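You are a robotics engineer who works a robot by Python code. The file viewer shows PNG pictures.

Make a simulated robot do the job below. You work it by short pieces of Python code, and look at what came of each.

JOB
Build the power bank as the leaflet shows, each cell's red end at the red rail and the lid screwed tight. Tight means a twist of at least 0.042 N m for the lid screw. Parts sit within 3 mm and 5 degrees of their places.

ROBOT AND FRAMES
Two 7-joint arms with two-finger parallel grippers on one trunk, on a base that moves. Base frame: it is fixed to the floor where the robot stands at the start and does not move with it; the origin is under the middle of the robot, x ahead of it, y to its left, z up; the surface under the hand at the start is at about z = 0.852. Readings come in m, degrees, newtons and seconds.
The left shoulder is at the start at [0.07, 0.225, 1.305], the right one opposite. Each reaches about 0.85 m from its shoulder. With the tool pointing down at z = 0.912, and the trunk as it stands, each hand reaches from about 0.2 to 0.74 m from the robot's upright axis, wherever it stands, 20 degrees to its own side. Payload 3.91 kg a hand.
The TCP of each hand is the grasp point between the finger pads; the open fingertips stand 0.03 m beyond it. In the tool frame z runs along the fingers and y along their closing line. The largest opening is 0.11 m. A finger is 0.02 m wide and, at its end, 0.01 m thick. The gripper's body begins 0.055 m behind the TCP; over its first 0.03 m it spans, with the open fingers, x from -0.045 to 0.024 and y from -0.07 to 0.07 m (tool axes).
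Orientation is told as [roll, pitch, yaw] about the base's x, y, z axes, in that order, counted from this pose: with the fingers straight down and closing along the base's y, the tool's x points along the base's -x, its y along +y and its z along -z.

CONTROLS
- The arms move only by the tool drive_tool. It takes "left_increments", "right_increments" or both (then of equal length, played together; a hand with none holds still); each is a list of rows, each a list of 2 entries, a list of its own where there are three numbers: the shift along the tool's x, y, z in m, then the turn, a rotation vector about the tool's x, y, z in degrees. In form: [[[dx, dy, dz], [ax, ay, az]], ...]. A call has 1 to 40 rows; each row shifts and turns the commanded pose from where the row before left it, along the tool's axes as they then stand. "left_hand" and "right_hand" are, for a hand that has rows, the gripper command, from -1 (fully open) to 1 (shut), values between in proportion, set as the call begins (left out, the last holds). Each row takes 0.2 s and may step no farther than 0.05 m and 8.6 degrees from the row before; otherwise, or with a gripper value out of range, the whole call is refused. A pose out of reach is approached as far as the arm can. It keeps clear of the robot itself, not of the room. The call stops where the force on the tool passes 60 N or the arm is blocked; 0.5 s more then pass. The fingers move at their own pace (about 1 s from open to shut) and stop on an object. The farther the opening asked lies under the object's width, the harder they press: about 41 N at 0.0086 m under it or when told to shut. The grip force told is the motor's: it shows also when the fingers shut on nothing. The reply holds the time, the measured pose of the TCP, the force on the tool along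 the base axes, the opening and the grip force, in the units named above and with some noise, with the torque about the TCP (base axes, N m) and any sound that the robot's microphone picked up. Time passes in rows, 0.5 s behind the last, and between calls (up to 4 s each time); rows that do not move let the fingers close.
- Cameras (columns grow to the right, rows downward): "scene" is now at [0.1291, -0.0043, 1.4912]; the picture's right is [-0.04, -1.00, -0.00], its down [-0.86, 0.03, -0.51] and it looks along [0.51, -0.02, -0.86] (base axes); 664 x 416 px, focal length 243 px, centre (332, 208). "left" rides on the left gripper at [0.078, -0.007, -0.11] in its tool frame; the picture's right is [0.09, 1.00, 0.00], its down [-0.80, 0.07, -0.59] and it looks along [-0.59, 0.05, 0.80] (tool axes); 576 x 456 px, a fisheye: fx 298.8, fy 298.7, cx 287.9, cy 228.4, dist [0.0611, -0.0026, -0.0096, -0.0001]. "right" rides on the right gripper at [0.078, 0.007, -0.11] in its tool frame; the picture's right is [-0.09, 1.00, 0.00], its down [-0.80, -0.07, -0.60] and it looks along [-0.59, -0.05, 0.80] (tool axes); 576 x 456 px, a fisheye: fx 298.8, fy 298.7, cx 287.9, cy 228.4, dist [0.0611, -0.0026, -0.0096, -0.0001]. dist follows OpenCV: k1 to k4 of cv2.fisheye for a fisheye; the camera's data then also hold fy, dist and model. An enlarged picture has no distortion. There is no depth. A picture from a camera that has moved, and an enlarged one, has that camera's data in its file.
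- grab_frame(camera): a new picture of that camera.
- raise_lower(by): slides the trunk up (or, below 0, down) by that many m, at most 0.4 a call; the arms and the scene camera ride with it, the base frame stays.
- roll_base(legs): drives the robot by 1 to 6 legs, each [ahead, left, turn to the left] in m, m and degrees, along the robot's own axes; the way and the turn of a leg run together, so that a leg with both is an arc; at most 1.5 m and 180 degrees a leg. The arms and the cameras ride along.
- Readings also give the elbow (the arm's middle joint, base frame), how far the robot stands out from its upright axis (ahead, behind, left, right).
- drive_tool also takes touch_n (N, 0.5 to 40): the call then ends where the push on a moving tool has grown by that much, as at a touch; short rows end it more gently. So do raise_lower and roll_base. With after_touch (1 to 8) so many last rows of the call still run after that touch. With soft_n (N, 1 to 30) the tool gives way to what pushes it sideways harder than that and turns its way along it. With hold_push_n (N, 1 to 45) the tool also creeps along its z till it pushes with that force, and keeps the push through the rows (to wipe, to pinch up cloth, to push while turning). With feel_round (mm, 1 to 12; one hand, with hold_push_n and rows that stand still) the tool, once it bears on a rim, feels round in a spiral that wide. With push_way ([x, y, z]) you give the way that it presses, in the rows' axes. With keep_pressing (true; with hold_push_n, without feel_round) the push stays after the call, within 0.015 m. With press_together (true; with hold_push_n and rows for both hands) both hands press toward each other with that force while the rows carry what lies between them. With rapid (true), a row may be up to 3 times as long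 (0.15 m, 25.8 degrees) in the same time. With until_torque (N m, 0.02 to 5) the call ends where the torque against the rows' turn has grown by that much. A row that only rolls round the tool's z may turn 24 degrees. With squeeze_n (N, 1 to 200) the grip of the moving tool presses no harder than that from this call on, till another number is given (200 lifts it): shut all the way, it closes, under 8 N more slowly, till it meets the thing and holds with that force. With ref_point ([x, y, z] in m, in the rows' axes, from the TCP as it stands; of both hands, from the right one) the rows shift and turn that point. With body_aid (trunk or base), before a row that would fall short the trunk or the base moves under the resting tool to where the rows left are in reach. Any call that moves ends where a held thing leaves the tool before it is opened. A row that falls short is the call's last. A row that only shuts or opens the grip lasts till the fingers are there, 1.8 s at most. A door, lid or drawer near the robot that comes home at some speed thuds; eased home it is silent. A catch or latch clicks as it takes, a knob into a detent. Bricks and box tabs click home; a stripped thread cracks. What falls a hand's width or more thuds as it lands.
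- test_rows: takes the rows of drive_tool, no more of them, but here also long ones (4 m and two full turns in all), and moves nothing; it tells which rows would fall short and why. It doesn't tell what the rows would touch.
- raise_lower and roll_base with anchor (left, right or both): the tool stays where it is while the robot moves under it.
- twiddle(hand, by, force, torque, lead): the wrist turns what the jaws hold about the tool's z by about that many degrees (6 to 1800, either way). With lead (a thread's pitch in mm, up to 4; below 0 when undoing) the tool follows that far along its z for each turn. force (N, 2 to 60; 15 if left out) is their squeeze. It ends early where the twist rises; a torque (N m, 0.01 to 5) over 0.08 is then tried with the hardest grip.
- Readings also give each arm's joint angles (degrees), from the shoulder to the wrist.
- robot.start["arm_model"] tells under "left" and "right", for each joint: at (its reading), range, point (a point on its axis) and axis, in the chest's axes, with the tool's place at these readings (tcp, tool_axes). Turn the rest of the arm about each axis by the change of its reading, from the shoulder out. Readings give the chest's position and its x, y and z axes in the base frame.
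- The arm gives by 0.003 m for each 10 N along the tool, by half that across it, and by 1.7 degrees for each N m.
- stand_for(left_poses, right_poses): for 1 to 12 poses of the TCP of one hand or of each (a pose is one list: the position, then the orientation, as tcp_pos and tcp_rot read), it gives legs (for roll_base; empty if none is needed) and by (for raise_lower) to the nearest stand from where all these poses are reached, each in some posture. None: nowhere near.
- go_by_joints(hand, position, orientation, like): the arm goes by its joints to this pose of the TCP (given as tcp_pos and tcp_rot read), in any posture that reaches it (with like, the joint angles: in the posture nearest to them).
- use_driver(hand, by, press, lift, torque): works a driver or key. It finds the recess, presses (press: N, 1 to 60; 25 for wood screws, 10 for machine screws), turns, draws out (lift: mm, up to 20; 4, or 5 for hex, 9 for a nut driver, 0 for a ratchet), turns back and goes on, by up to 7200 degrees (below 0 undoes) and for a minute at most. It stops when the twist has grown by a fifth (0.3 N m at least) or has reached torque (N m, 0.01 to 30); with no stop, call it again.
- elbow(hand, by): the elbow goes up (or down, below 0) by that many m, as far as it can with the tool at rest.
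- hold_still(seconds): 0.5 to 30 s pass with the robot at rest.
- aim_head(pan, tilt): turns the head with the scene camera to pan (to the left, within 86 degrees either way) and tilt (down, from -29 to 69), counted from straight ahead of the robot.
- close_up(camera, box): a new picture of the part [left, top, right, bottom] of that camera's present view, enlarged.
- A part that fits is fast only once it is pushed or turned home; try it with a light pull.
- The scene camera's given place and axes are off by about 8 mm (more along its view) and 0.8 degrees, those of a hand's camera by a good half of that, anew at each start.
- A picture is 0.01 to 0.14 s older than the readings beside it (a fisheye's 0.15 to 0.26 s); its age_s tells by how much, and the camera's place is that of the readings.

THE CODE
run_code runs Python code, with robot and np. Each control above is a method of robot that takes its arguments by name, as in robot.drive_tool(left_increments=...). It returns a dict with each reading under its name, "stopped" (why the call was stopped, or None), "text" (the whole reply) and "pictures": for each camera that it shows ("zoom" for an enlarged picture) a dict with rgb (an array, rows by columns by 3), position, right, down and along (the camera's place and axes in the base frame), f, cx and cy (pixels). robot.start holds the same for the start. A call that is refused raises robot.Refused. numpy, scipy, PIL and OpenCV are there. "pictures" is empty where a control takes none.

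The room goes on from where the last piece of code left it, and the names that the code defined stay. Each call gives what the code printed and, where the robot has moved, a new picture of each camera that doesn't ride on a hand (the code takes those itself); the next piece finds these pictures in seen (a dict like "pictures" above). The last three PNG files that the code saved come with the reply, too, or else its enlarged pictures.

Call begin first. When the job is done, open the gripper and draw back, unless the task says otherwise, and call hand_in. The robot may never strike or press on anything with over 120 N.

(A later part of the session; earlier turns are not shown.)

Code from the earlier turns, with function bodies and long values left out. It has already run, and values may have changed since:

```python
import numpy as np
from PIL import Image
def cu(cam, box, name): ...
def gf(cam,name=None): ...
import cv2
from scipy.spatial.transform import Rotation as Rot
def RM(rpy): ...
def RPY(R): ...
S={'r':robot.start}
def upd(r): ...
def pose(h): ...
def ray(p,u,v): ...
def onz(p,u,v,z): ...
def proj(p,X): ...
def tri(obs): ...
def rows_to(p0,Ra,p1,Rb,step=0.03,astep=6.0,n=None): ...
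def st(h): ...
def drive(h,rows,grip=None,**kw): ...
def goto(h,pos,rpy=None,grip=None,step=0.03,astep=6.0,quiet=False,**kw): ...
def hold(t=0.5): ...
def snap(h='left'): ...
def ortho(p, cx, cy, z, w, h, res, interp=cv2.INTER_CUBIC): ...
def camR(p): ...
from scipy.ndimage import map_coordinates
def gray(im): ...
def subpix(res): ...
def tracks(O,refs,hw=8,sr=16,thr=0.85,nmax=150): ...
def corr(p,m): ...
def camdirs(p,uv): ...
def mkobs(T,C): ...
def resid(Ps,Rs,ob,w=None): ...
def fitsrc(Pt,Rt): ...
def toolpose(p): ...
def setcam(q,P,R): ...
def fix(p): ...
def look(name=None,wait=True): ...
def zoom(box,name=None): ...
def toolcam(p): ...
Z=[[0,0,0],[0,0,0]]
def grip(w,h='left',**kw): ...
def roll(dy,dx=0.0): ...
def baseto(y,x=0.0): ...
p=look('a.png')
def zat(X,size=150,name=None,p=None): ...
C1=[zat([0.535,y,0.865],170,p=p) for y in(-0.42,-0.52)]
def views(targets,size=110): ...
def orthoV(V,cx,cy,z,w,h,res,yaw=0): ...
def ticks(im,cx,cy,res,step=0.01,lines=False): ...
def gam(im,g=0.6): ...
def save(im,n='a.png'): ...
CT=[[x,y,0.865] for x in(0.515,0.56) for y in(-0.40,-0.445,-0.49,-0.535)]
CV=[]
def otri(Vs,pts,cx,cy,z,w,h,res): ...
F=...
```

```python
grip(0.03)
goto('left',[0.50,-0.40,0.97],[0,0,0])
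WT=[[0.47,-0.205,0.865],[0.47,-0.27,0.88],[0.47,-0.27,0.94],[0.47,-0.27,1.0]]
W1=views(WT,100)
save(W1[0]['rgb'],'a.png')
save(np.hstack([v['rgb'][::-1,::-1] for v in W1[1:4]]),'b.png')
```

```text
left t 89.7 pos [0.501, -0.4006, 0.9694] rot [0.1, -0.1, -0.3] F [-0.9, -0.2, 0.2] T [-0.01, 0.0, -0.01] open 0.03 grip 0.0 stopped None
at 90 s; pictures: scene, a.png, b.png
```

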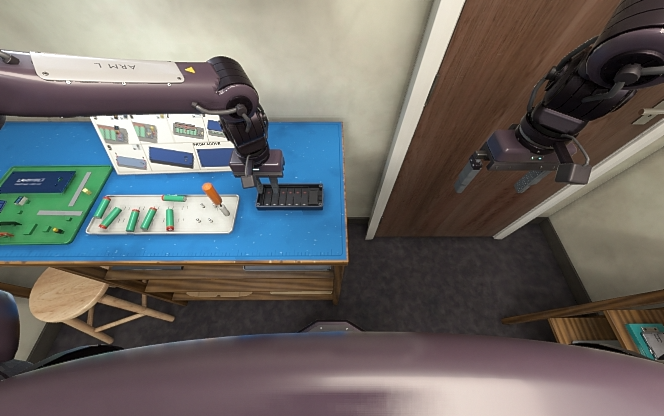

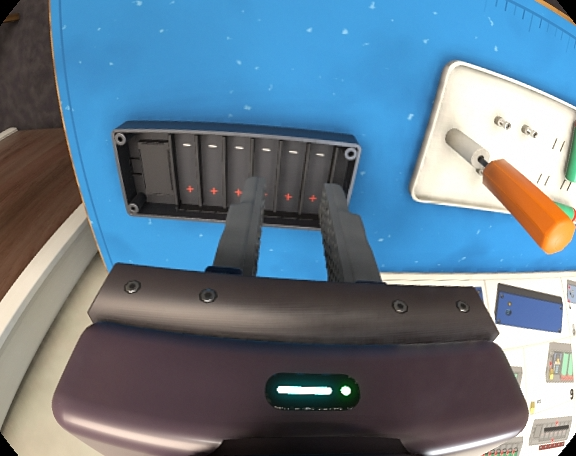

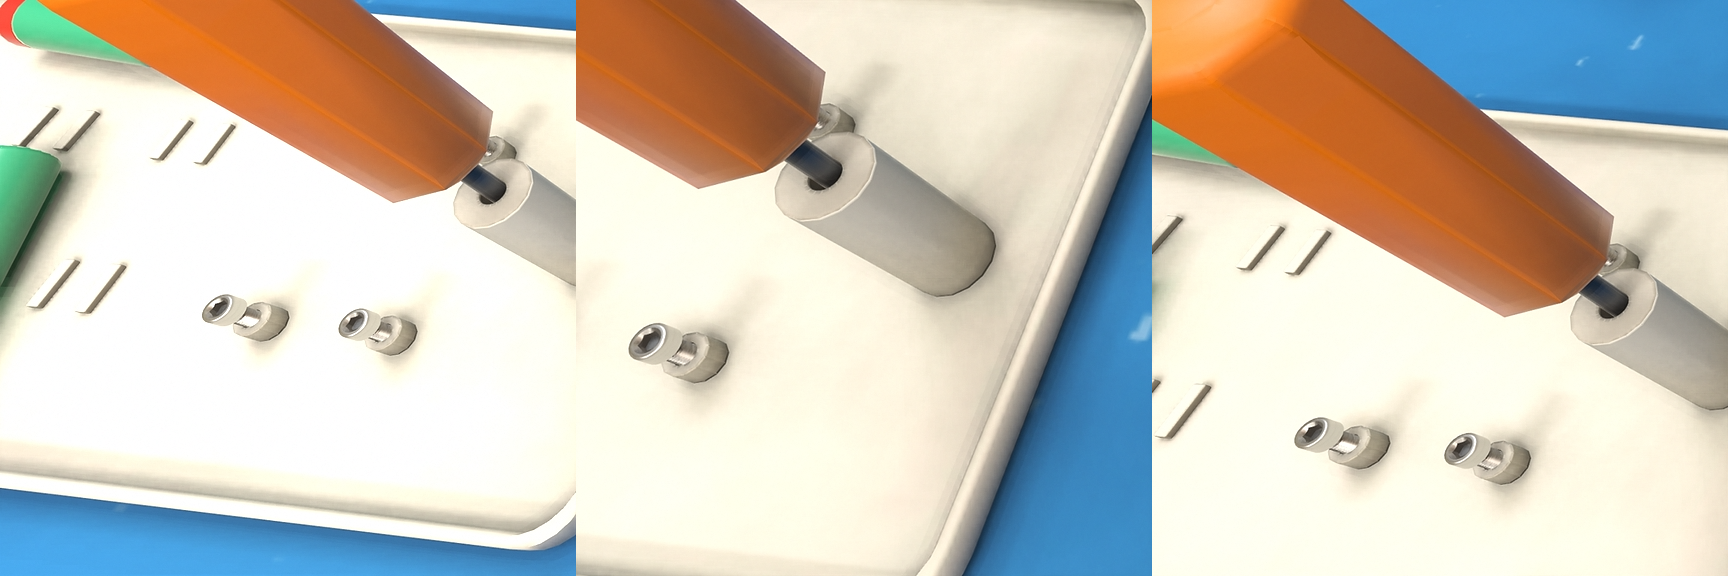

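```python
goto('left',[0.48,-0.45,1.10],[0,0,0])
baseto(0.0)
goto('left',[0.48,0.33,1.05],[0,0,0])
GT=[[0.435,y,0.865] for y in(0.30,0.35,0.40,0.445)]+[[0.52,0.41,0.865],[0.54,0.345,0.865]]
GV=[]
for pos in([0.52,0.33,0.945],[0.50,0.43,0.945],[0.40,0.37,0.945]):
    goto('left',pos,[0,0,0]); GV.append(views(GT,120))
GA=(0.485,0.37,0.873,0.18,0.17,0.0002)
save(np.hstack([ticks(gam(orthoV(V,*GA),0.8),GA[0],GA[1],GA[5]) for V in GV[:2]]),'a.png')
save(ticks(gam(orthoV(GV[2],*GA),0.8),GA[0],GA[1],GA[5]),'b.png')
```

```text
left t 91.7 pos [0.4798, -0.4504, 1.1] rot [0.2, -0.2, -0.3] F [0.3, 0.2, 0.2] T [0.0, -0.01, 0.01] open 0.03 grip 0.0 stopped None
base [-0.0026, 0.0107, 0.3] None
left t 97.1 pos [0.479, 0.3326, 1.0496] rot [0.0, -0.1, 0.3] F [0.4, 0.6, 0.3] T [0.0, -0.01, 0.0] open 0.03 grip 0.1 stopped None
left t 99.0 pos [0.5233, 0.3289, 0.9423] rot [-0.1, 0.2, -0.2] F [-0.5, 0.0, 1.3] T [-0.03, -0.01, -0.02] open 0.03 grip 0.0 stopped None
left t 101.5 pos [0.4982, 0.4283, 0.9466] rot [-0.1, 0.2, -0.2] F [-1.0, -0.5, 0.3] T [0.01, 0.01, -0.01] open 0.03 grip 0.0 stopped None
left t 103.4 pos [0.4014, 0.369, 0.9454] rot [-0.1, -0.4, -0.2] F [0.7, 0.0, 0.2] T [-0.01, 0.01, 0.02] open 0.03 grip 0.0 stopped None
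at 104 s; pictures: scene, a.png, b.png
```

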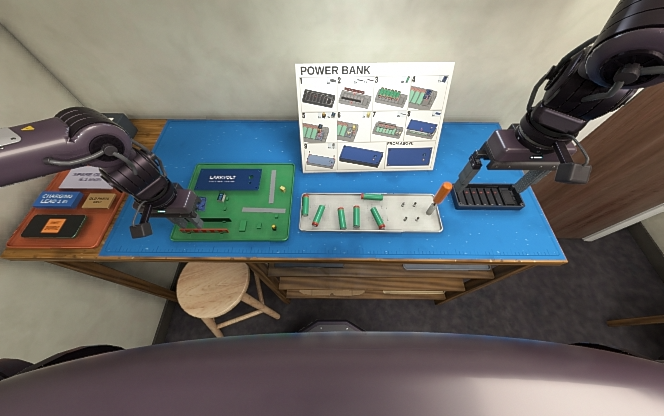

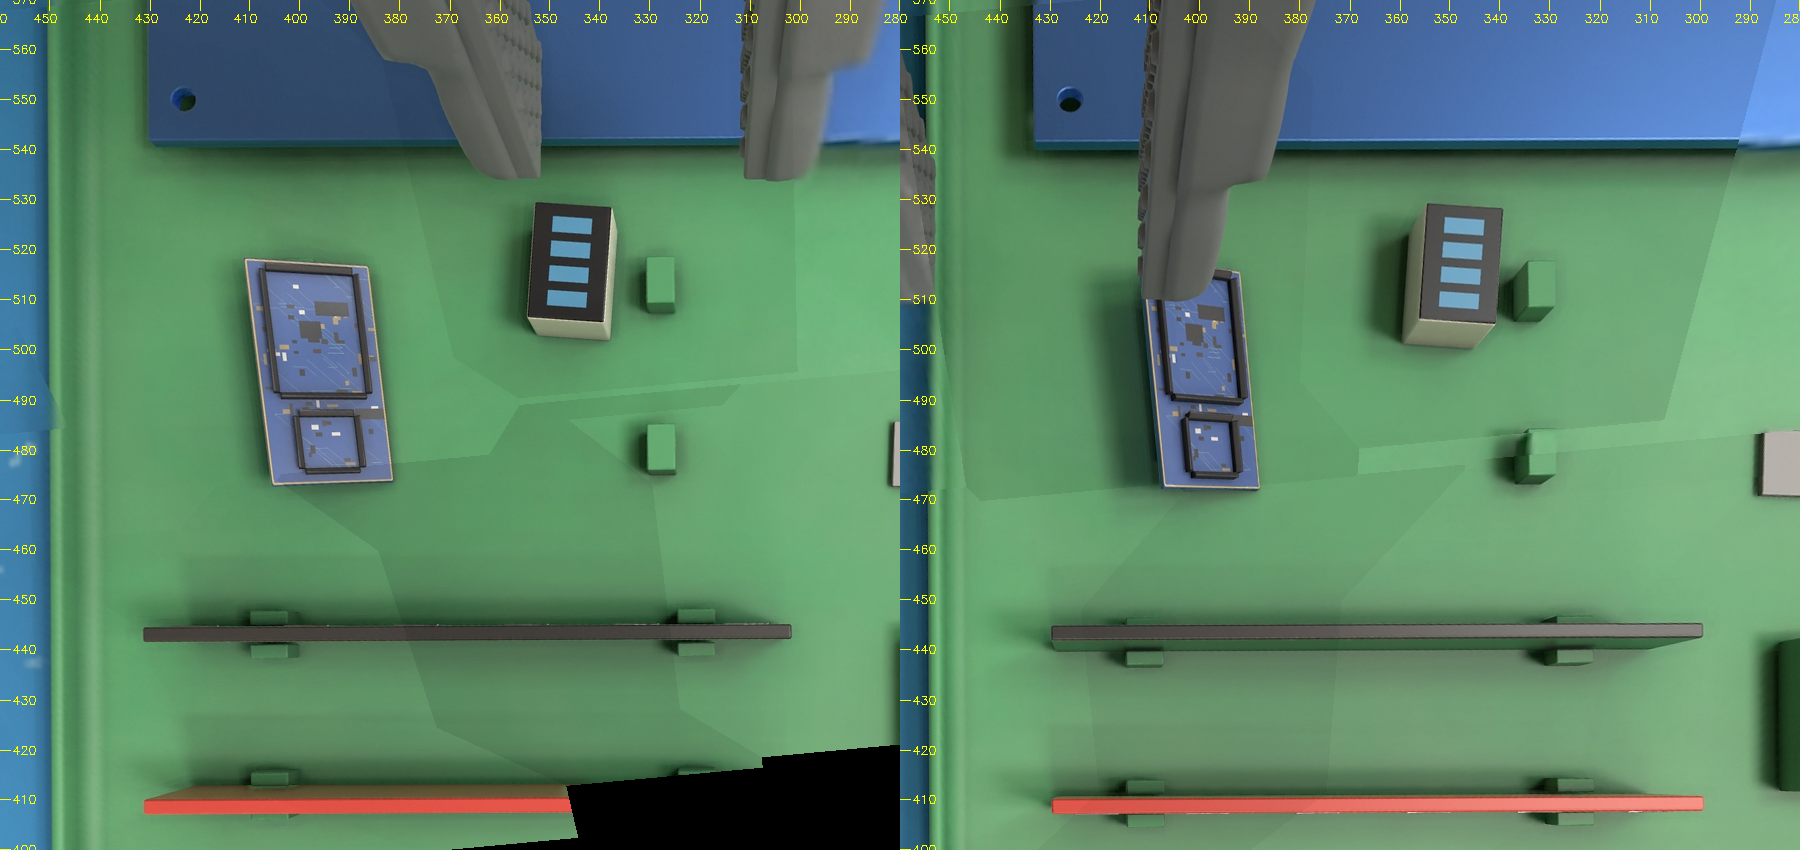

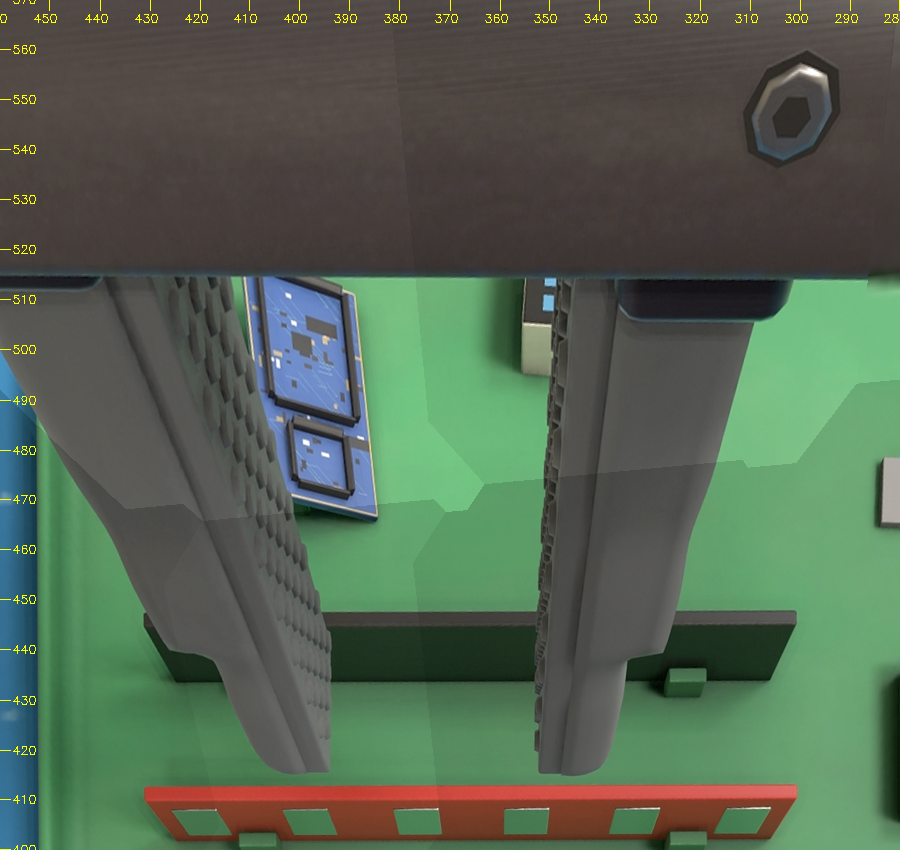

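```python
F=dict(redL=[(144,806),(152,805),(145,794)],redR=[None,(802,803),(796,791)],blkL=[(144,634),(152,633),(145,619)],blkR=[(791,631),(802,630),(796,617)],
blkbotL=[None,(188,651),(174,682)],blkbotR=[None,(750,648),(770,680)],
bdNL=[(272,485),(263,487),None],bdNR=[(393,481),(359,487),(377,516)],bdFR=[(369,266),(340,272),(356,293)],bdFL=[(245,259),None,None],
bdchip=[(310,331),(295,334),(302,345)],bdwhite=[(296,287),None,(289,296)],bdw2=[(336,434),(315,439),(325,455)],bdw3=[(315,427),(298,431),(305,442)],
gFL=[(536,203),(527,204)],gFR=[(612,208),(603,209)],gNL=[(528,318),(520,319),(524,322)],gNR=[(605,323),(595,323)],gNRb=[(610,339),(573,349)],
lidhole=[(184,99),(170,99)],post=[(661,447),(642,452)])
for k,v in F.items():
    if sum(x is not None for x in v)<2: continue
    X,e=otri(GV,v,*GA); print(k,(X*1000).round(1),round(e,2))
print(S['r']['left_joint angles'])
for yaw in (90,-90):
    p0,Ra=pose('left'); print(robot.test_rows(left_increments=rows_to(p0,Ra,np.array([0.41,0.366,0.95]),RM([0,0,yaw]))+[[[0,0,0.05],[0,0,0]]])['text'])
```

```text
redL [409.2 429.3 876.5] 0.29
redR [409.5 302.1 877.3] 0.1
blkL [443.  429.1 877. ] 0.38
blkR [443.5 302.1 877.2] 0.24
blkbotL [438.8 424.8 867.2] 2.9
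blkbotR [442.1 302.1 859.6] 0.04
bdNL [473.5 407.1 869.6] 0.02
bdNR [476.2 385.9 860.6] 0.46
bdFR [521.  390.2 863. ] 0.4
bdchip [505.5 400.4 868. ] 0.28
bdwhite [514.  402.6 869.5] 0.32
bdw2 [484.8 396.  865.7] 0.34
bdw3 [485.9 399.7 867.5] 0.44
gFL [531.  353.4 869.6] 0.1
gFR [530.  337.9 869.6] 0.1
gNL [507.2 355.  870.9] 0.31
gNR [506.8 339.4 869.3] 0.23
gNRb [506.9 339.5 858. ] 0.1
lidhole [553.3 426.  868.1] 0.26
post [482.  328.1 865.6] 0.03
[101.7, 71.3, -122.8, 108.5, -67.6, -3.5, 125.0]
left hand would fall short: row 10, 11, 12, 13, 14, 15, 16 (row 10: joint 5, 7 at its end (1 is at the shoulder); short by 0.002 m and 4.0 degrees; another posture of the arm reaches the last pose; with body_aid the robot looks for a place from which the rows are in reach)
every row is in reach
at 104 s; pictures: scene
```

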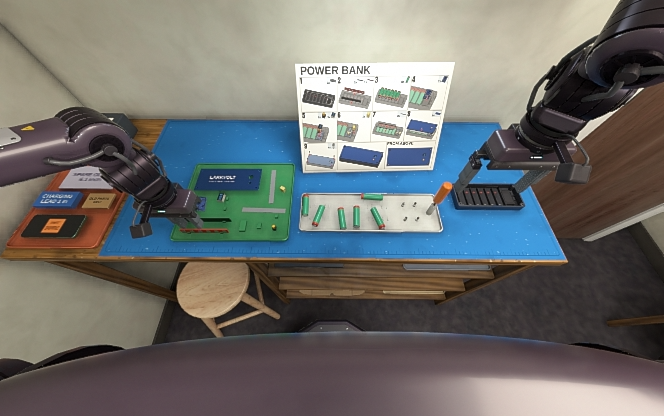

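```python
def rel(d,rv=(0,0,0),n=None,h='left',g=None,step=0.03,still=0,**kw):
    # shift d and turn rv (deg) given in base axes, from the commanded pose
    P,R=pose(h); Rb=Rot.from_rotvec(np.radians(rv)).as_matrix()@R
    rows=rows_to(P,R,P+np.array(d,float),Rb,step=step,n=n)+[Z]*still
    return drive(h,rows,g,**kw)
def est():
    p=look(); return p['P'],RPY(p['Rt'])
goto('left',[0.43,0.52,0.95],[0,0,-90],grip=1)
goto('left',[0.43,0.52,0.895],[0,0,-90])
print(est(), S['r']['left_mean force'])
for i in range(16):
    rel([0,0,-0.001]); P,a=est(); f=S['r']['left_mean force']; print(P,f)
    if f[2]>4: break
rel([0,0,0.04])
```

```text
left t 107.3 pos [0.4271, 0.52, 0.9485] rot [-0.3, 0.1, -89.7] F [-0.8, -0.7, 0.0] T [0.02, 0.01, -0.03] open 0.0001 grip 31.7 stopped None
left t 108.1 pos [0.4318, 0.521, 0.895] rot [-0.1, 0.0, -89.7] F [-0.3, -0.7, -0.2] T [0.01, 0.01, 0.01] open 0.0001 grip 31.7 stopped None
(array([0.4326, 0.5204, 0.8954]), array([  0.0462,   0.0445, -89.7222])) [-0.02, -0.03, 0.03]
[0.4325 0.5207 0.8943] [-0.01, -0.12, 0.05]
[0.4325 0.5207 0.8943] [-0.29, -0.18, 0.44]
[0.4308 0.5198 0.8926] [-0.23, -0.13, 0.21]
[0.4308 0.5198 0.8926] [0.05, 0.26, -0.11]
[0.4301 0.5194 0.8911] [-0.07, 0.05, 0.22]
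[0.4308 0.5194 0.8896] [0.36, -0.45, -0.15]
[0.4304 0.5198 0.889 ] [0.44, -0.21, -0.34]
[0.4312 0.5194 0.8869] [0.1, -0.43, -0.08]
[0.4301 0.5207 0.8866] [-0.46, -0.35, 0.04]
[0.4318 0.5199 0.8861] [0.14, -0.02, -0.08]
[0.4307 0.5198 0.8843] [0.46, -0.05, -0.05]
[0.4306 0.5195 0.8838] [0.52, -0.39, 0.1]
[0.4307 0.5189 0.882 ] [0.02, 0.22, -0.19]
[0.4318 0.5198 0.8819] [-0.68, 0.22, 1.66]
[0.4318 0.5198 0.8819] [-0.56, 1.15, 3.09]
[0.4317 0.5197 0.8819] [0.33, 1.76, 6.21]
at 124 s; pictures: scene
```

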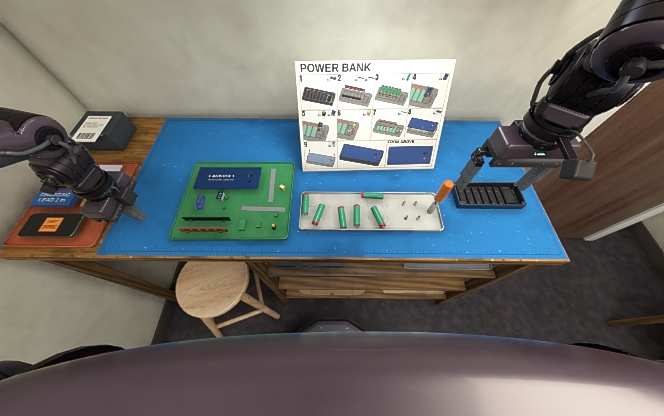

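```python
def sampleV(V,X):
    X=X.reshape(-1,3); out=np.full((len(X),3),np.nan,np.float32); best=np.zeros(len(X))
    for p in V:
        if p.get('model')=='fisheye': continue
        q=proj(p,X); hh,ww=p['rgb'].shape[:2]
        d=np.minimum(np.minimum(q[:,0],ww-1-q[:,0]),np.minimum(q[:,1],hh-1-q[:,1])); m=d>best
        if m.any():
            if 'fl' not in p: p['fl']=cv2.GaussianBlur(p['rgb'].astype(np.float32),(0,0),0.7)
            out[m]=np.stack([map_coordinates(p['fl'][...,c],[q[m,1],q[m,0]],order=1) for c in range(3)],-1); best[m]=d[m]
    return out
def seg(a,b,pol=0,sp=2.0,tag=''):
    a=np.array(a,float);b=np.array(b,float); L=np.linalg.norm(b-a); n=max(2,int(L/sp)+1)
    return [((a+(b-a)*t)/1000,(b-a)/L,pol,tag) for t in np.linspace(0,1,n)]
def circ(c,r,pol=0,n=16,tag=''):
    return [((np.array(c,float)+r*np.array([np.cos(t),np.sin(t),0]))/1000,np.array([-np.sin(t),np.cos(t),0]),pol,tag) for t in np.arange(n)*2*np.pi/n]
def rect(cx,cy,z,hx,hy,pol=0,sp=2.0,m=0.5,tag=''):
    # counter-clockwise from above; pol=+1: brighter inside
    return seg([cx+hx,cy-hy+m,z],[cx+hx,cy+hy-m,z],pol,sp,tag+'+x')+seg([cx+hx-m,cy+hy,z],[cx-hx+m,cy+hy,z],pol,sp,tag+'+y')+seg([cx-hx,cy+hy-m,z],[cx-hx,cy-hy+m,z],pol,sp,tag+'-x')+seg([cx-hx+m,cy-hy,z],[cx+hx-m,cy-hy,z],pol,sp,tag+'-y')
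def findedges(V,X,Tn,pol,rng,thr=8):
    r=X-V[0]['position']; r/=np.linalg.norm(r,axis=1)[:,None]
    n=np.cross(Tn,r); n/=np.linalg.norm(n,axis=1)[:,None]   # to the left of the tangent, seen from the camera
    s=np.arange(-rng-0.0003,rng+0.0003,0.00005)
    C=sampleV(V,X[:,None,:]+s[None,:,None]*n[:,None,:]).reshape(len(X),len(s),3)
    D=C[:,6:]-C[:,:-6]; ss=(s[6:]+s[:-6])/2
    g=np.linalg.norm(D,axis=2)/1.73; sg=np.sign(D.sum(2))
    g=np.where((pol[:,None]==0)|(pol[:,None]==sg),g,0); g=np.nan_to_num(g)
    k=np.argmax(g*np.exp(-0.5*(ss/rng)**2),1); off=np.zeros(len(X)); ok=np.zeros(len(X),bool)
    for i,j in enumerate(k):
        while 0<j<len(ss)-1 and max(g[i,j-1],g[i,j+1])>g[i,j]: j+=1 if g[i,j+1]>g[i,j-1] else -1
        if 1<j<len(ss)-2 and g[i,j]>thr:
            w=np.maximum(g[i,j-2:j+3]-0.5*g[i,j],0); off[i]=(w*ss[j-2:j+3]).sum()/w.sum(); ok[i]=True
    return n,off,ok
def fit(Vs,model,P,R,sig=(2,2,2,.15,.15,1),rngs=(1.5,1.0,0.6,0.4),thr=8,verbose=True,tags=False):
    A0=np.array([m[0] for m in model]);T0=np.array([m[1] for m in model]);pol=np.array([m[2] for m in model]);tg=np.array([m[3] for m in model])
    P=np.array(P,float); P0,Rs=P.copy(),R.copy(); sg=np.r_[np.array(sig[:3])/1000,np.radians(sig[3:])]
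    for rng in rngs:
        J=[];b=[];tt=[]
        for V in Vs:
            X=P+A0@R.T; n,off,ok=findedges(V,X,T0@R.T,pol,rng/1000,thr)
            J.append(np.c_[n,np.cross(X-P,n)][ok]); b.append(off[ok]); tt.append(tg[ok])
        J=np.vstack(J);b=np.concatenate(b);tt=np.concatenate(tt); x0=np.r_[P-P0,Rot.from_matrix(R@Rs.T).as_rotvec()]; x=np.zeros(6)
        for it,c in enumerate((1,.7,.5,.35,.25,.25)):
            w=1/(1+((b-J@x)/(c*rng/1000))**2)**2/0.0003**2
            x=np.linalg.solve((J*w[:,None]).T@J+np.diag(1/sg**2),(J*w[:,None]).T@b-x0/sg**2)
        P=P+x[:3];R=Rot.from_rotvec(x[3:]).as_matrix()@R; e=(b-J@x)*1000
    if verbose: print('fit',(P*1000).round(2),Rot.from_matrix(R).as_euler('xyz',degrees=True).round(2),'inliers',int((abs(e)<0.15).sum()),'/',len(model)*len(Vs),'med',np.median(abs(e)).round(3))
    if tags: print({t:(round(float(np.median(e[tt==t])),2),int((tt==t).sum())) for t in np.unique(tt).tolist()})
    return P,R
def Rz(a): return Rot.from_euler('z',a,degrees=True).as_matrix()
def RE(a): return Rot.from_euler('xyz',a,degrees=True).as_matrix()
def draw(p,models,im=None):
    im=np.ascontiguousarray(gam(p['rgb'],0.75)) if im is None else im
    for k,(model,P,R) in enumerate(models):
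        for u,v in proj(p,P+np.array([m[0] for m in model])@R.T):
            if abs(u)<3000 and abs(v)<3000: cv2.circle(im,(int(u*16),int(v*16)),16,[(255,255,0),(255,0,255),(0,255,255),(255,128,0)][k%4],-1,cv2.LINE_AA,4)
    return im
# case frame: origin at the middle of the rim plane
CY=[70.1-22.2*i for i in range(6)]
def casemodel(marks=True):
    m=rect(0,0,0,38.7,94.8,-1,3,12,'in')+rect(0,0,0,41.5,97.6,0,3,8,'out')
    for sx in(1,-1):
        for sy in(1,-1): m+=circ([sx*32.7,sy*90.25,0],2.15,-1,12,'hole')+circ([sx*32.7,sy*90.25,0],5.1,1,12,'boss')
    if marks:
        for y in CY:
            m+=rect(-21.2,y,-21,0.65,3.2,1,1.0,0.5,'minus')
            for s in(1,-1): m+=[q for q in rect(21.2+s*2.1,y,-21,1.2,0.65,1,1,0.5,'plus') if q[3][-1]=='y']+[q for q in rect(21.2,y+s*2.1,-21,0.65,1.2,1,1,0.5,'plus') if q[3][-1]=='x']
    return m
CASE=(np.array([0.5287,-0.4453,0.8756]),Rz(-0.38))
for V in CV: fit([V],casemodel(),*CASE,tags=True)
```

```text
fit [ 528.54 -445.06  875.7 ] [-0.1  -0.02 -0.4 ] inliers 307 / 602 med 0.101
{'boss': (0.0, 24), 'hole': (-0.02, 26), 'in+x': (0.29, 56), 'in+y': (0.0, 9), 'in-x': (0.02, 55), 'in-y': (-0.09, 18), 'minus+x': (-0.04, 36), 'minus+y': (-0.06, 12), 'minus-x': (0.0, 36), 'minus-y': (0.07, 12), 'out+x': (0.19, 60), 'out+y': (0.05, 6), 'out-x': (0.27, 35), 'out-y': (-0.19, 23), 'plus+x': (-0.03, 24), 'plus+y': (-0.06, 24), 'plus-x': (-0.01, 24), 'plus-y': (0.02, 24)}
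fit [ 528.65 -444.58  875.01] [ 0.09 -0.04 -0.4 ] inliers 343 / 602 med 0.108
{'boss': (0.05, 43), 'hole': (-0.01, 47), 'in+x': (0.19, 56), 'in+y': (0.15, 18), 'in-x': (0.01, 56), 'in-y': (-0.51, 11), 'minus+x': (-0.01, 35), 'minus+y': (-0.07, 12), 'minus-x': (-0.02, 35), 'minus-y': (-0.01, 10), 'out+x': (0.03, 60), 'out+y': (-0.06, 23), 'out-x': (0.25, 60), 'out-y': (-0.5, 3), 'plus+x': (-0.11, 23), 'plus+y': (-0.04, 24), 'plus-x': (0.06, 23), 'plus-y': (-0.03, 24)}
fit [ 529.03 -445.48  874.94] [ 0.07  0.1  -0.29] inliers 350 / 602 med 0.086
{'boss': (-0.05, 40), 'hole': (0.05, 48), 'in+x': (0.35, 30), 'in+y': (0.11, 18), 'in-x': (-0.16, 56), 'in-y': (-0.08, 18), 'minus+x': (0.0, 35), 'minus+y': (-0.15, 12), 'minus-x': (-0.05, 35), 'minus-y': (0.15, 10), 'out+x': (0.1, 45), 'out+y': (0.0, 21), 'out-x': (0.06, 59), 'out-y': (-0.2, 23), 'plus+x': (-0.04, 19), 'plus+y': (-0.16, 20), 'plus-x': (-0.01, 19), 'plus-y': (0.15, 20)}
fit [ 529.21 -445.2   875.31] [-0.08  0.13 -0.39] inliers 321 / 602 med 0.066
{'boss': (-0.05, 21), 'hole': (0.02, 18), 'in+x': (0.42, 31), 'in-x': (-0.16, 54), 'in-y': (-0.02, 18), 'minus+x': (-0.02, 36), 'minus+y': (-0.1, 12), 'minus-x': (-0.03, 36), 'minus-y': (0.07, 12), 'out+x': (0.17, 49), 'out-x': (0.04, 56), 'out-y': (-0.27, 23), 'plus+x': (-0.03, 24), 'plus+y': (-0.04, 24), 'plus-x': (-0.02, 24), 'plus-y': (-0.02, 24)}
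at 124 s; pictures: none, as the robot has not moved
```

```python
def casemodel(marks=True):
    m=rect(0,0,0,38.55,95.0,-1,3,12,'in')+rect(0,0,0,41.35,97.8,0,3,8,'out')
    for sx in(1,-1):
        for sy in(1,-1): m+=circ([sx*32.7,sy*90.25,0],2.15,-1,12,'hole')+circ([sx*32.7,sy*90.25,0],5.1,1,12,'boss')
    if marks:
        for y in CY:
            m+=rect(-21.2,y,-21,0.65,3.27,1,1.0,0.5,'minus')
            for s in(1,-1): m+=[q for q in rect(21.2+s*2.1,y,-21,1.2,0.7,1,1,0.5,'plus') if q[3][-1]=='y']+[q for q in rect(21.2,y+s*2.1,-21,0.65,1.2,1,1,0.5,'plus') if q[3][-1]=='x']
    return m
CASE=(np.array([0.52885,-0.4451,0.8753]),Rz(-0.37))
def mv(pos,rpy,n=None,step=0.03,g=None,**kw):
    # move from the best estimate of the present pose
    p=look(wait=False); Rb=RM(rpy) if np.ndim(rpy)==1 else rpy
    rows=rows_to(p['P'],p['Rt'],np.array(pos,float),Rb,step=step,n=n)
    while rows:
        r=drive('left',rows[:40],g,**kw); rows=rows[40:]
        if r['stopped']: break
    return r
def show(V,models,name='a.png',cols=3,idx=None):
    ims=[draw(p,models) for p in (V[1:] if idx is None else [V[i] for i in idx])]
    while len(ims)%min(cols,len(ims)): ims.append(np.zeros_like(ims[0]))
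    c=min(cols,len(ims)); save(np.vstack([np.hstack(ims[i:i+c]) for i in range(0,len(ims),c)]),name)
def intool(V,P,R):
    p=V[0]; return p['Rt'].T@(P-p['P']),p['Rt'].T@R
RAIL=rect(0,0,0,1.45,63.6,0,1.5,0.5,'top')
for V in GV: fit([V],RAIL,[0.4093,0.3657,0.877],Rz(0.14),sig=(2,2,.5,.1,.1,1),tags=True)
grip(0.016)
mv([0.4093,0.3657,0.93],[0,0,-89.9]); mv([0.4093,0.3657,0.913],[0,0,-89.9],step=0.01)
V=views([[0.4093,y,0.875] for y in(0.41,0.37,0.32)],100)
P,R=fit([V],RAIL,[0.4093,0.3657,0.877],Rz(0.14),sig=(2,2,.5,.1,.1,1),tags=True)
print(V[0]['P'],RPY(V[0]['Rt']),intool(V,P,R)[0]*1000)
show(V,[(RAIL,P,R)])
```

```text
fit [409.56 365.22 876.94] [-0.   -0.    0.26] inliers 84 / 174 med 0.057
{'top+x': (0.18, 56), 'top+y': (0.02, 2), 'top-x': (0.03, 56)}
fit [408.92 365.74 876.97] [-0.   -0.    0.26] inliers 111 / 174 med 0.054
{'top+x': (0.02, 85), 'top+y': (-0.01, 2), 'top-x': (0.21, 85), 'top-y': (-0.26, 2)}
fit [409.49 365.98 876.95] [0.  0.  0.2] inliers 165 / 174 med 0.044
{'top+x': (0.04, 85), 'top+y': (-0.01, 2), 'top-x': (0.05, 85), 'top-y': (-0.58, 2)}
fit [409.44 364.79 876.92] [ 0.01  0.   -0.01] inliers 126 / 174 med 0.071
{'top+x': (0.0, 85), 'top+y': (0.06, 2), 'top-x': (0.03, 85), 'top-y': (0.16, 2)}
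[0.4081 0.3638 0.9119] [  0.2059   0.0116 -89.8097] [ 1.0078  1.2394 35.0207]
at 128 s; pictures: scene, a.png
```

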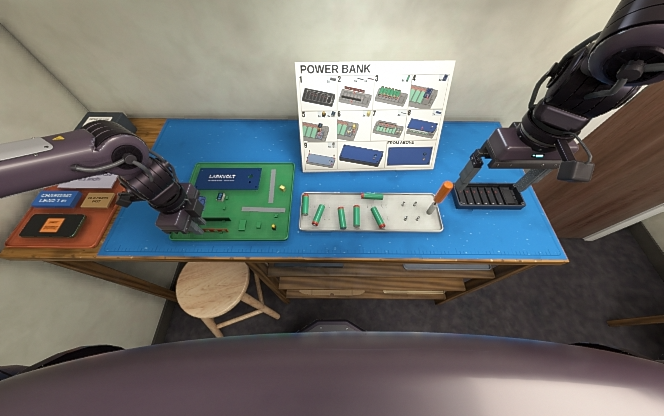

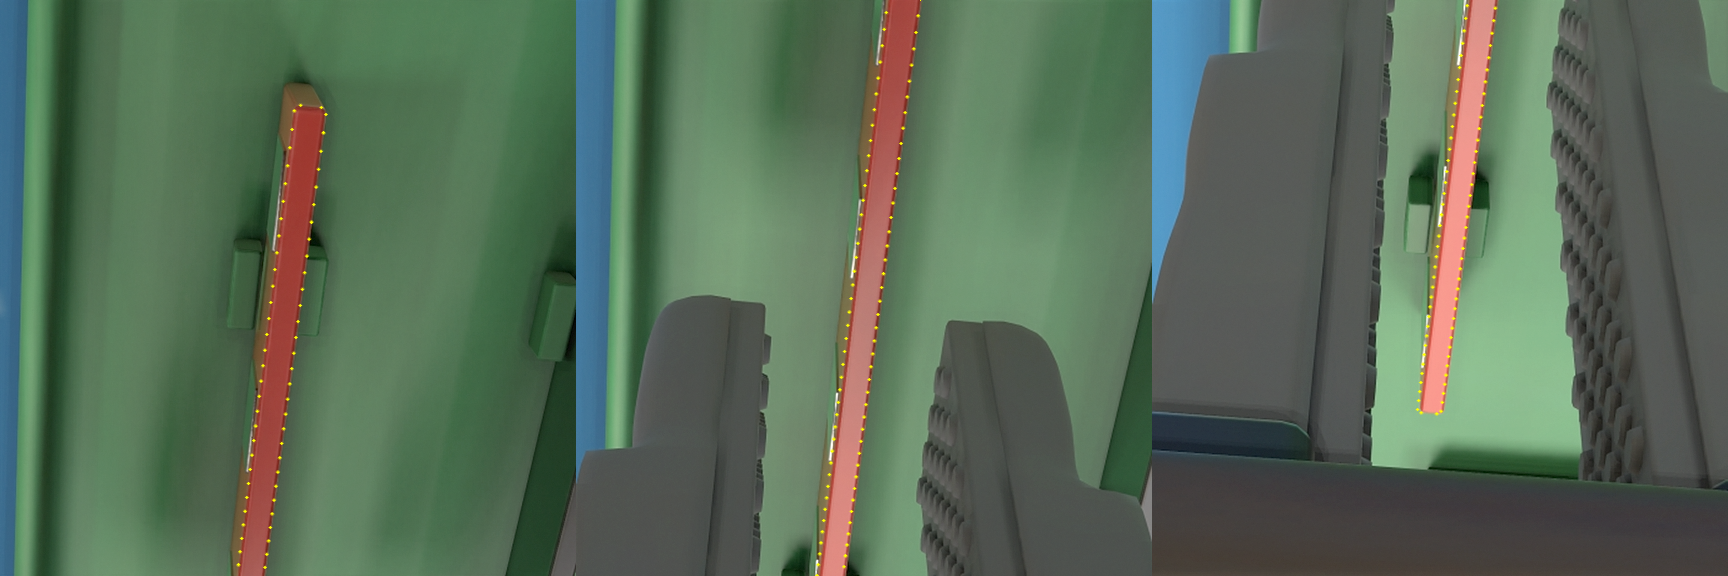

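```python
rel([0.0012,0.001,-0.009],n=3)
def chk(model,P,R,tg,size=100,sig=(2,2,.5,.1,.1,1),name='a.png',**kw):
    V=views(tg,size); P,R=fit([V],model,P,R,sig=sig,**kw); a,b=intool(V,P,R)
    print('hand',(V[0]['P']*1000).round(1),RPY(V[0]['Rt']).round(2),'obj in tool',(a*1000).round(2),'F',S['r'].get('left_mean force'),'open',S['r']['left_opening'])
    if name: show(V,[(model,P,R)],name)
    return V,P,R
V,P,R=chk(RAIL,[0.4093,0.3657,0.877],Rz(0.14),[[0.4093,y,0.875] for y in(0.41,0.37,0.32)])
```

```text
fit [409.67 365.82 877.02] [-0.   -0.    0.06] inliers 108 / 174 med 0.064
hand [408.3 365.4 903.1] [  0.16   0.03 -89.77] obj in tool [ 0.38  1.35 26.09] F [-0.03, -0.23, 0.03] open 0.016
at 130 s; pictures: scene, a.png
```

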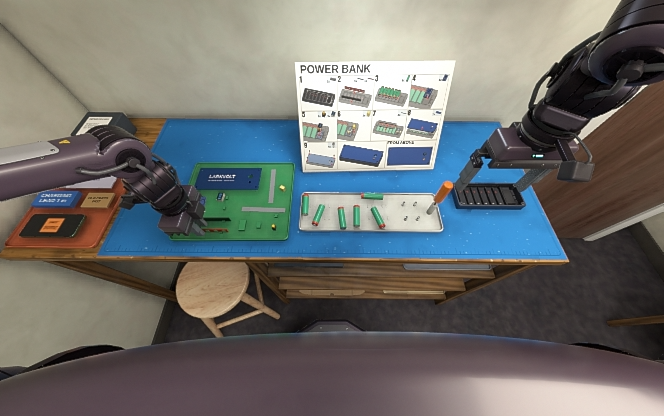

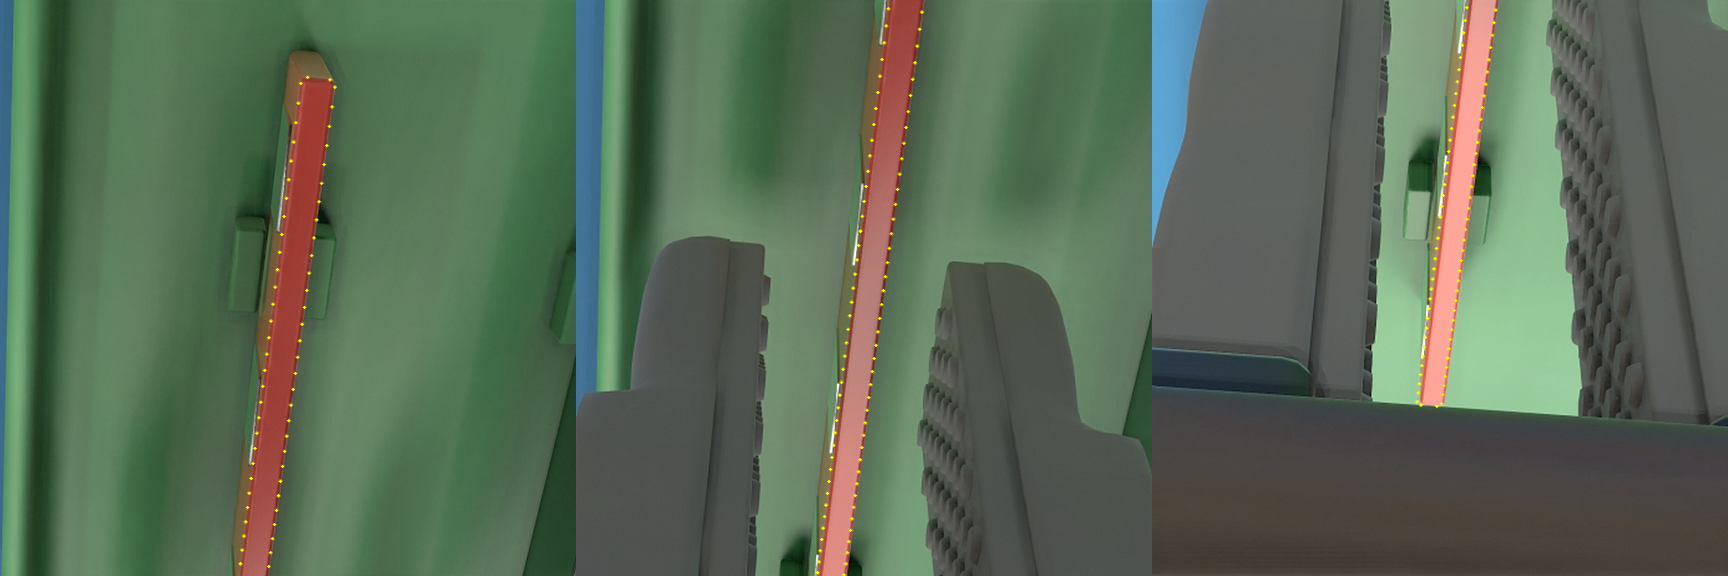

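```python
RT=[[0.4093,y,0.875] for y in(0.41,0.37,0.32)]
for i in range(3):
    a=intool(V,P,R)[0]
    if abs(a[1])<0.0004: break
    rel([a[1],0,0]); V,P,R=chk(RAIL,[0.4093,0.3657,0.877],Rz(0.14),RT)
```

```text
fit [409.76 365.73 877.02] [ 0.   -0.    0.12] inliers 104 / 174 med 0.075
hand [409.3 365.7 904.1] [  0.22   0.06 -89.71] obj in tool [-0.03  0.33 27.11] F [0.31, 0.29, 0.0] open 0.016
at 130 s; pictures: scene, a.png
```

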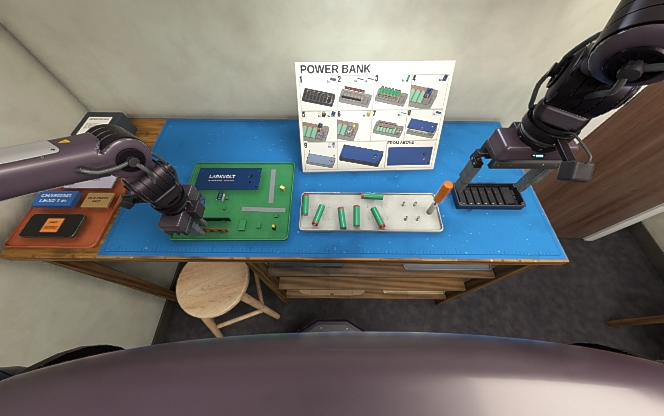

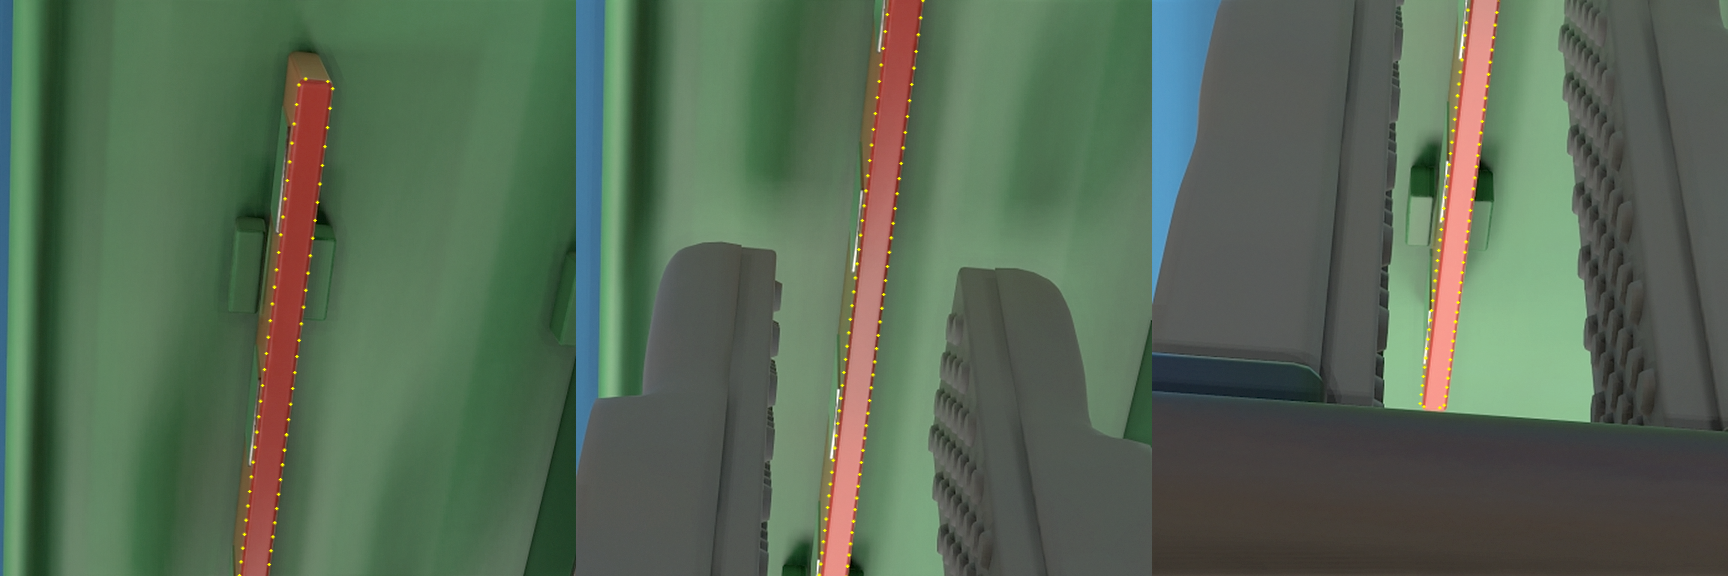

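```python
rel([0,0,-0.0008]); grip(0.006); grip(0.0,squeeze_n=25); st('left')
V,P,R=chk(RAIL,[0.4093,0.3657,0.877],Rz(0.14),RT,name=None)
rel([0,0,0.006],n=3); rel([0,0,0.024],n=4); st('left')
def held(model,a,b,offs,size=100,sig=(1,.5,.5,1,1,1),name='a.png',**kw):
    p=look(); P=p['P']+p['Rt']@a; R=p['Rt']@b
    V,P,R=chk(model,P,R,[P+R@np.array(o) for o in offs],size,sig,name,**kw); return V,P,R
a,b=intool(V,P,R)
V,P,R=held(RAIL,a,b,[[0,.045,0],[0,0,0],[0,-.045,0]],sig=(.5,1,.5,2,.1,1))
```

```text
left t 132.9 pos [0.4091, 0.3653, 0.9024] rot [0.1, 0.0, -89.7] F [0.0, 0.3, 3.6] T [-0.04, 0.0, 0.04] open 0.002 grip 24.3 stopped None
fit [409.35 364.98 877.01] [ 0.  -0.  -0.1] inliers 70 / 174 med 0.117
hand [409.7 364.5 902.3] [  0.06  -0.01 -89.71] obj in tool [ 0.49 -0.4  25.28] F [0.55, -0.56, 2.22] open 0.002
left t 135.6 pos [0.4089, 0.3666, 0.9328] rot [0.2, 0.0, -89.7] F [-1.2, 0.0, 0.8] T [0.02, -0.02, 0.0] open 0.002 grip 24.2 stopped None
fit [408.67 367.41 906.73] [0.66 0.04 0.13] inliers 80 / 174 med 0.029
hand [408.9 366.8 931.9] [  0.02   0.   -89.72] obj in tool [ 0.6  -0.23 25.2 ] F [0.09, 0.13, 0.07] open 0.002
at 137 s; pictures: scene, a.png
```

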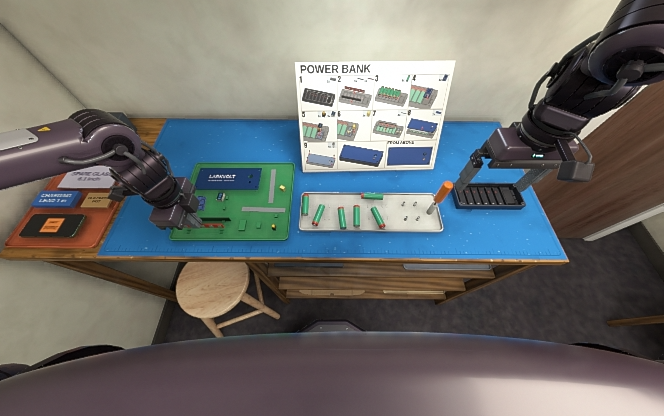

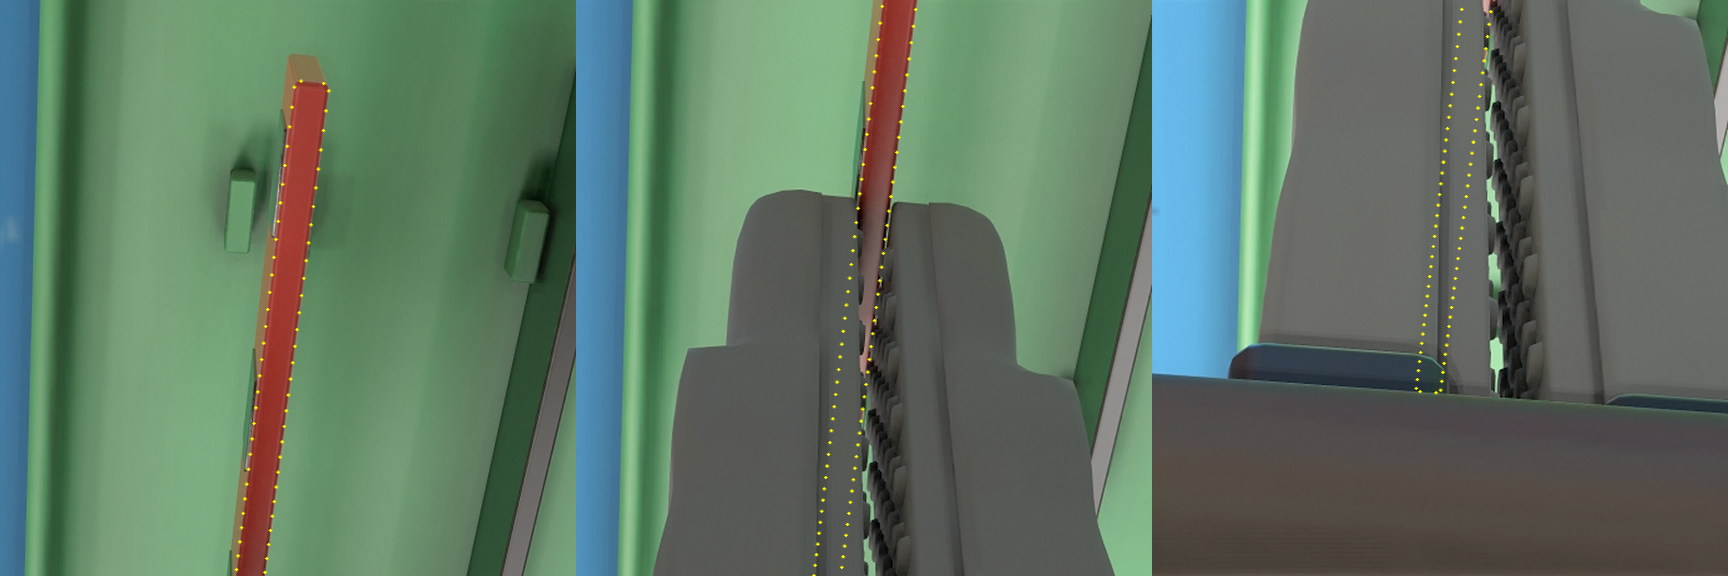

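```python
HR=intool(V,P,R)
mv([0.43,0.33,1.03],[0,0,-90]); mv([0.50,0.14,1.10],[0,0,-90])
baseto(-0.57)
def cpt(x,y,z=0,C=None):
    C=CASE if C is None else C
    return C[0]+C[1]@np.array([x,y,z])/1000
tg=cpt(35.2,14.6); print(tg)
mv([tg[0],tg[1],0.96],[0,0,-90.37]); mv([tg[0],tg[1],0.927],[0,0,-90.37],step=0.01); st('left'); print(S['r']['left_joint angles'])
CT=[cpt(x,y,-5) for y in(80,30,-30) for x in(25,-20)]
V=views(CT,120)
Cf=fit([V],casemodel(),*CASE,tags=True)
Pr,Rr=fit([V],RAIL,V[0]['P']+V[0]['Rt']@HR[0],V[0]['Rt']@HR[1],sig=(.3,1,.3,2,.1,1))
def incase(C,P,R): return (C[1].T@(P-C[0])*1000).round(2),Rot.from_matrix(C[1].T@R).as_euler('xyz',degrees=True).round(2)
print(incase(Cf,Pr,Rr))
show(V,[(casemodel(),*Cf),(RAIL,Pr,Rr)],idx=[1,3,5,2,4,6])
ps=gf('scene'); u,v=proj(ps,Pr)[0]; cu('scene',[int(u-55),int(v-35),int(u+55),int(v+34)],'b.png');
```

```text
base [0.001, -0.5682, 0.2] None
[ 0.5641 -0.4307  0.8753]
left t 147.5 pos [0.5623, -0.4303, 0.9276] rot [-0.1, 0.0, -90.3] F [0.2, -0.5, 0.4] T [-0.02, 0.02, -0.05] open 0.002 grip 25.1 stopped None
[97.6, 17.7, -126.1, 73.0, -59.1, 16.1, 57.0]
fit [ 528.34 -446.76  874.21] [ 0.    0.04 -0.37] inliers 289 / 602 med 0.076
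{'boss': (0.06, 20), 'hole': (-0.04, 24), 'in+x': (-0.04, 23), 'in+y': (-0.28, 18), 'in-x': (-0.08, 53), 'minus+x': (-0.0, 36), 'minus+y': (0.0, 12), 'minus-x': (-0.04, 36), 'minus-y': (0.11, 12), 'out+x': (0.01, 38), 'out+y': (0.13, 23), 'out-x': (0.17, 55), 'plus+x': (-0.01, 16), 'plus+y': (-0.01, 18), 'plus-x': (-0.01, 16), 'plus-y': (0.05, 18)}
fit [ 562.39 -430.44  903.06] [ 0.87  0.06 -0.48] inliers 76 / 174 med 0.079
(array([33.92, 16.55, 28.87]), array([ 0.87,  0.02, -0.1 ]))
at 148 s; pictures: scene, a.png, b.png
```

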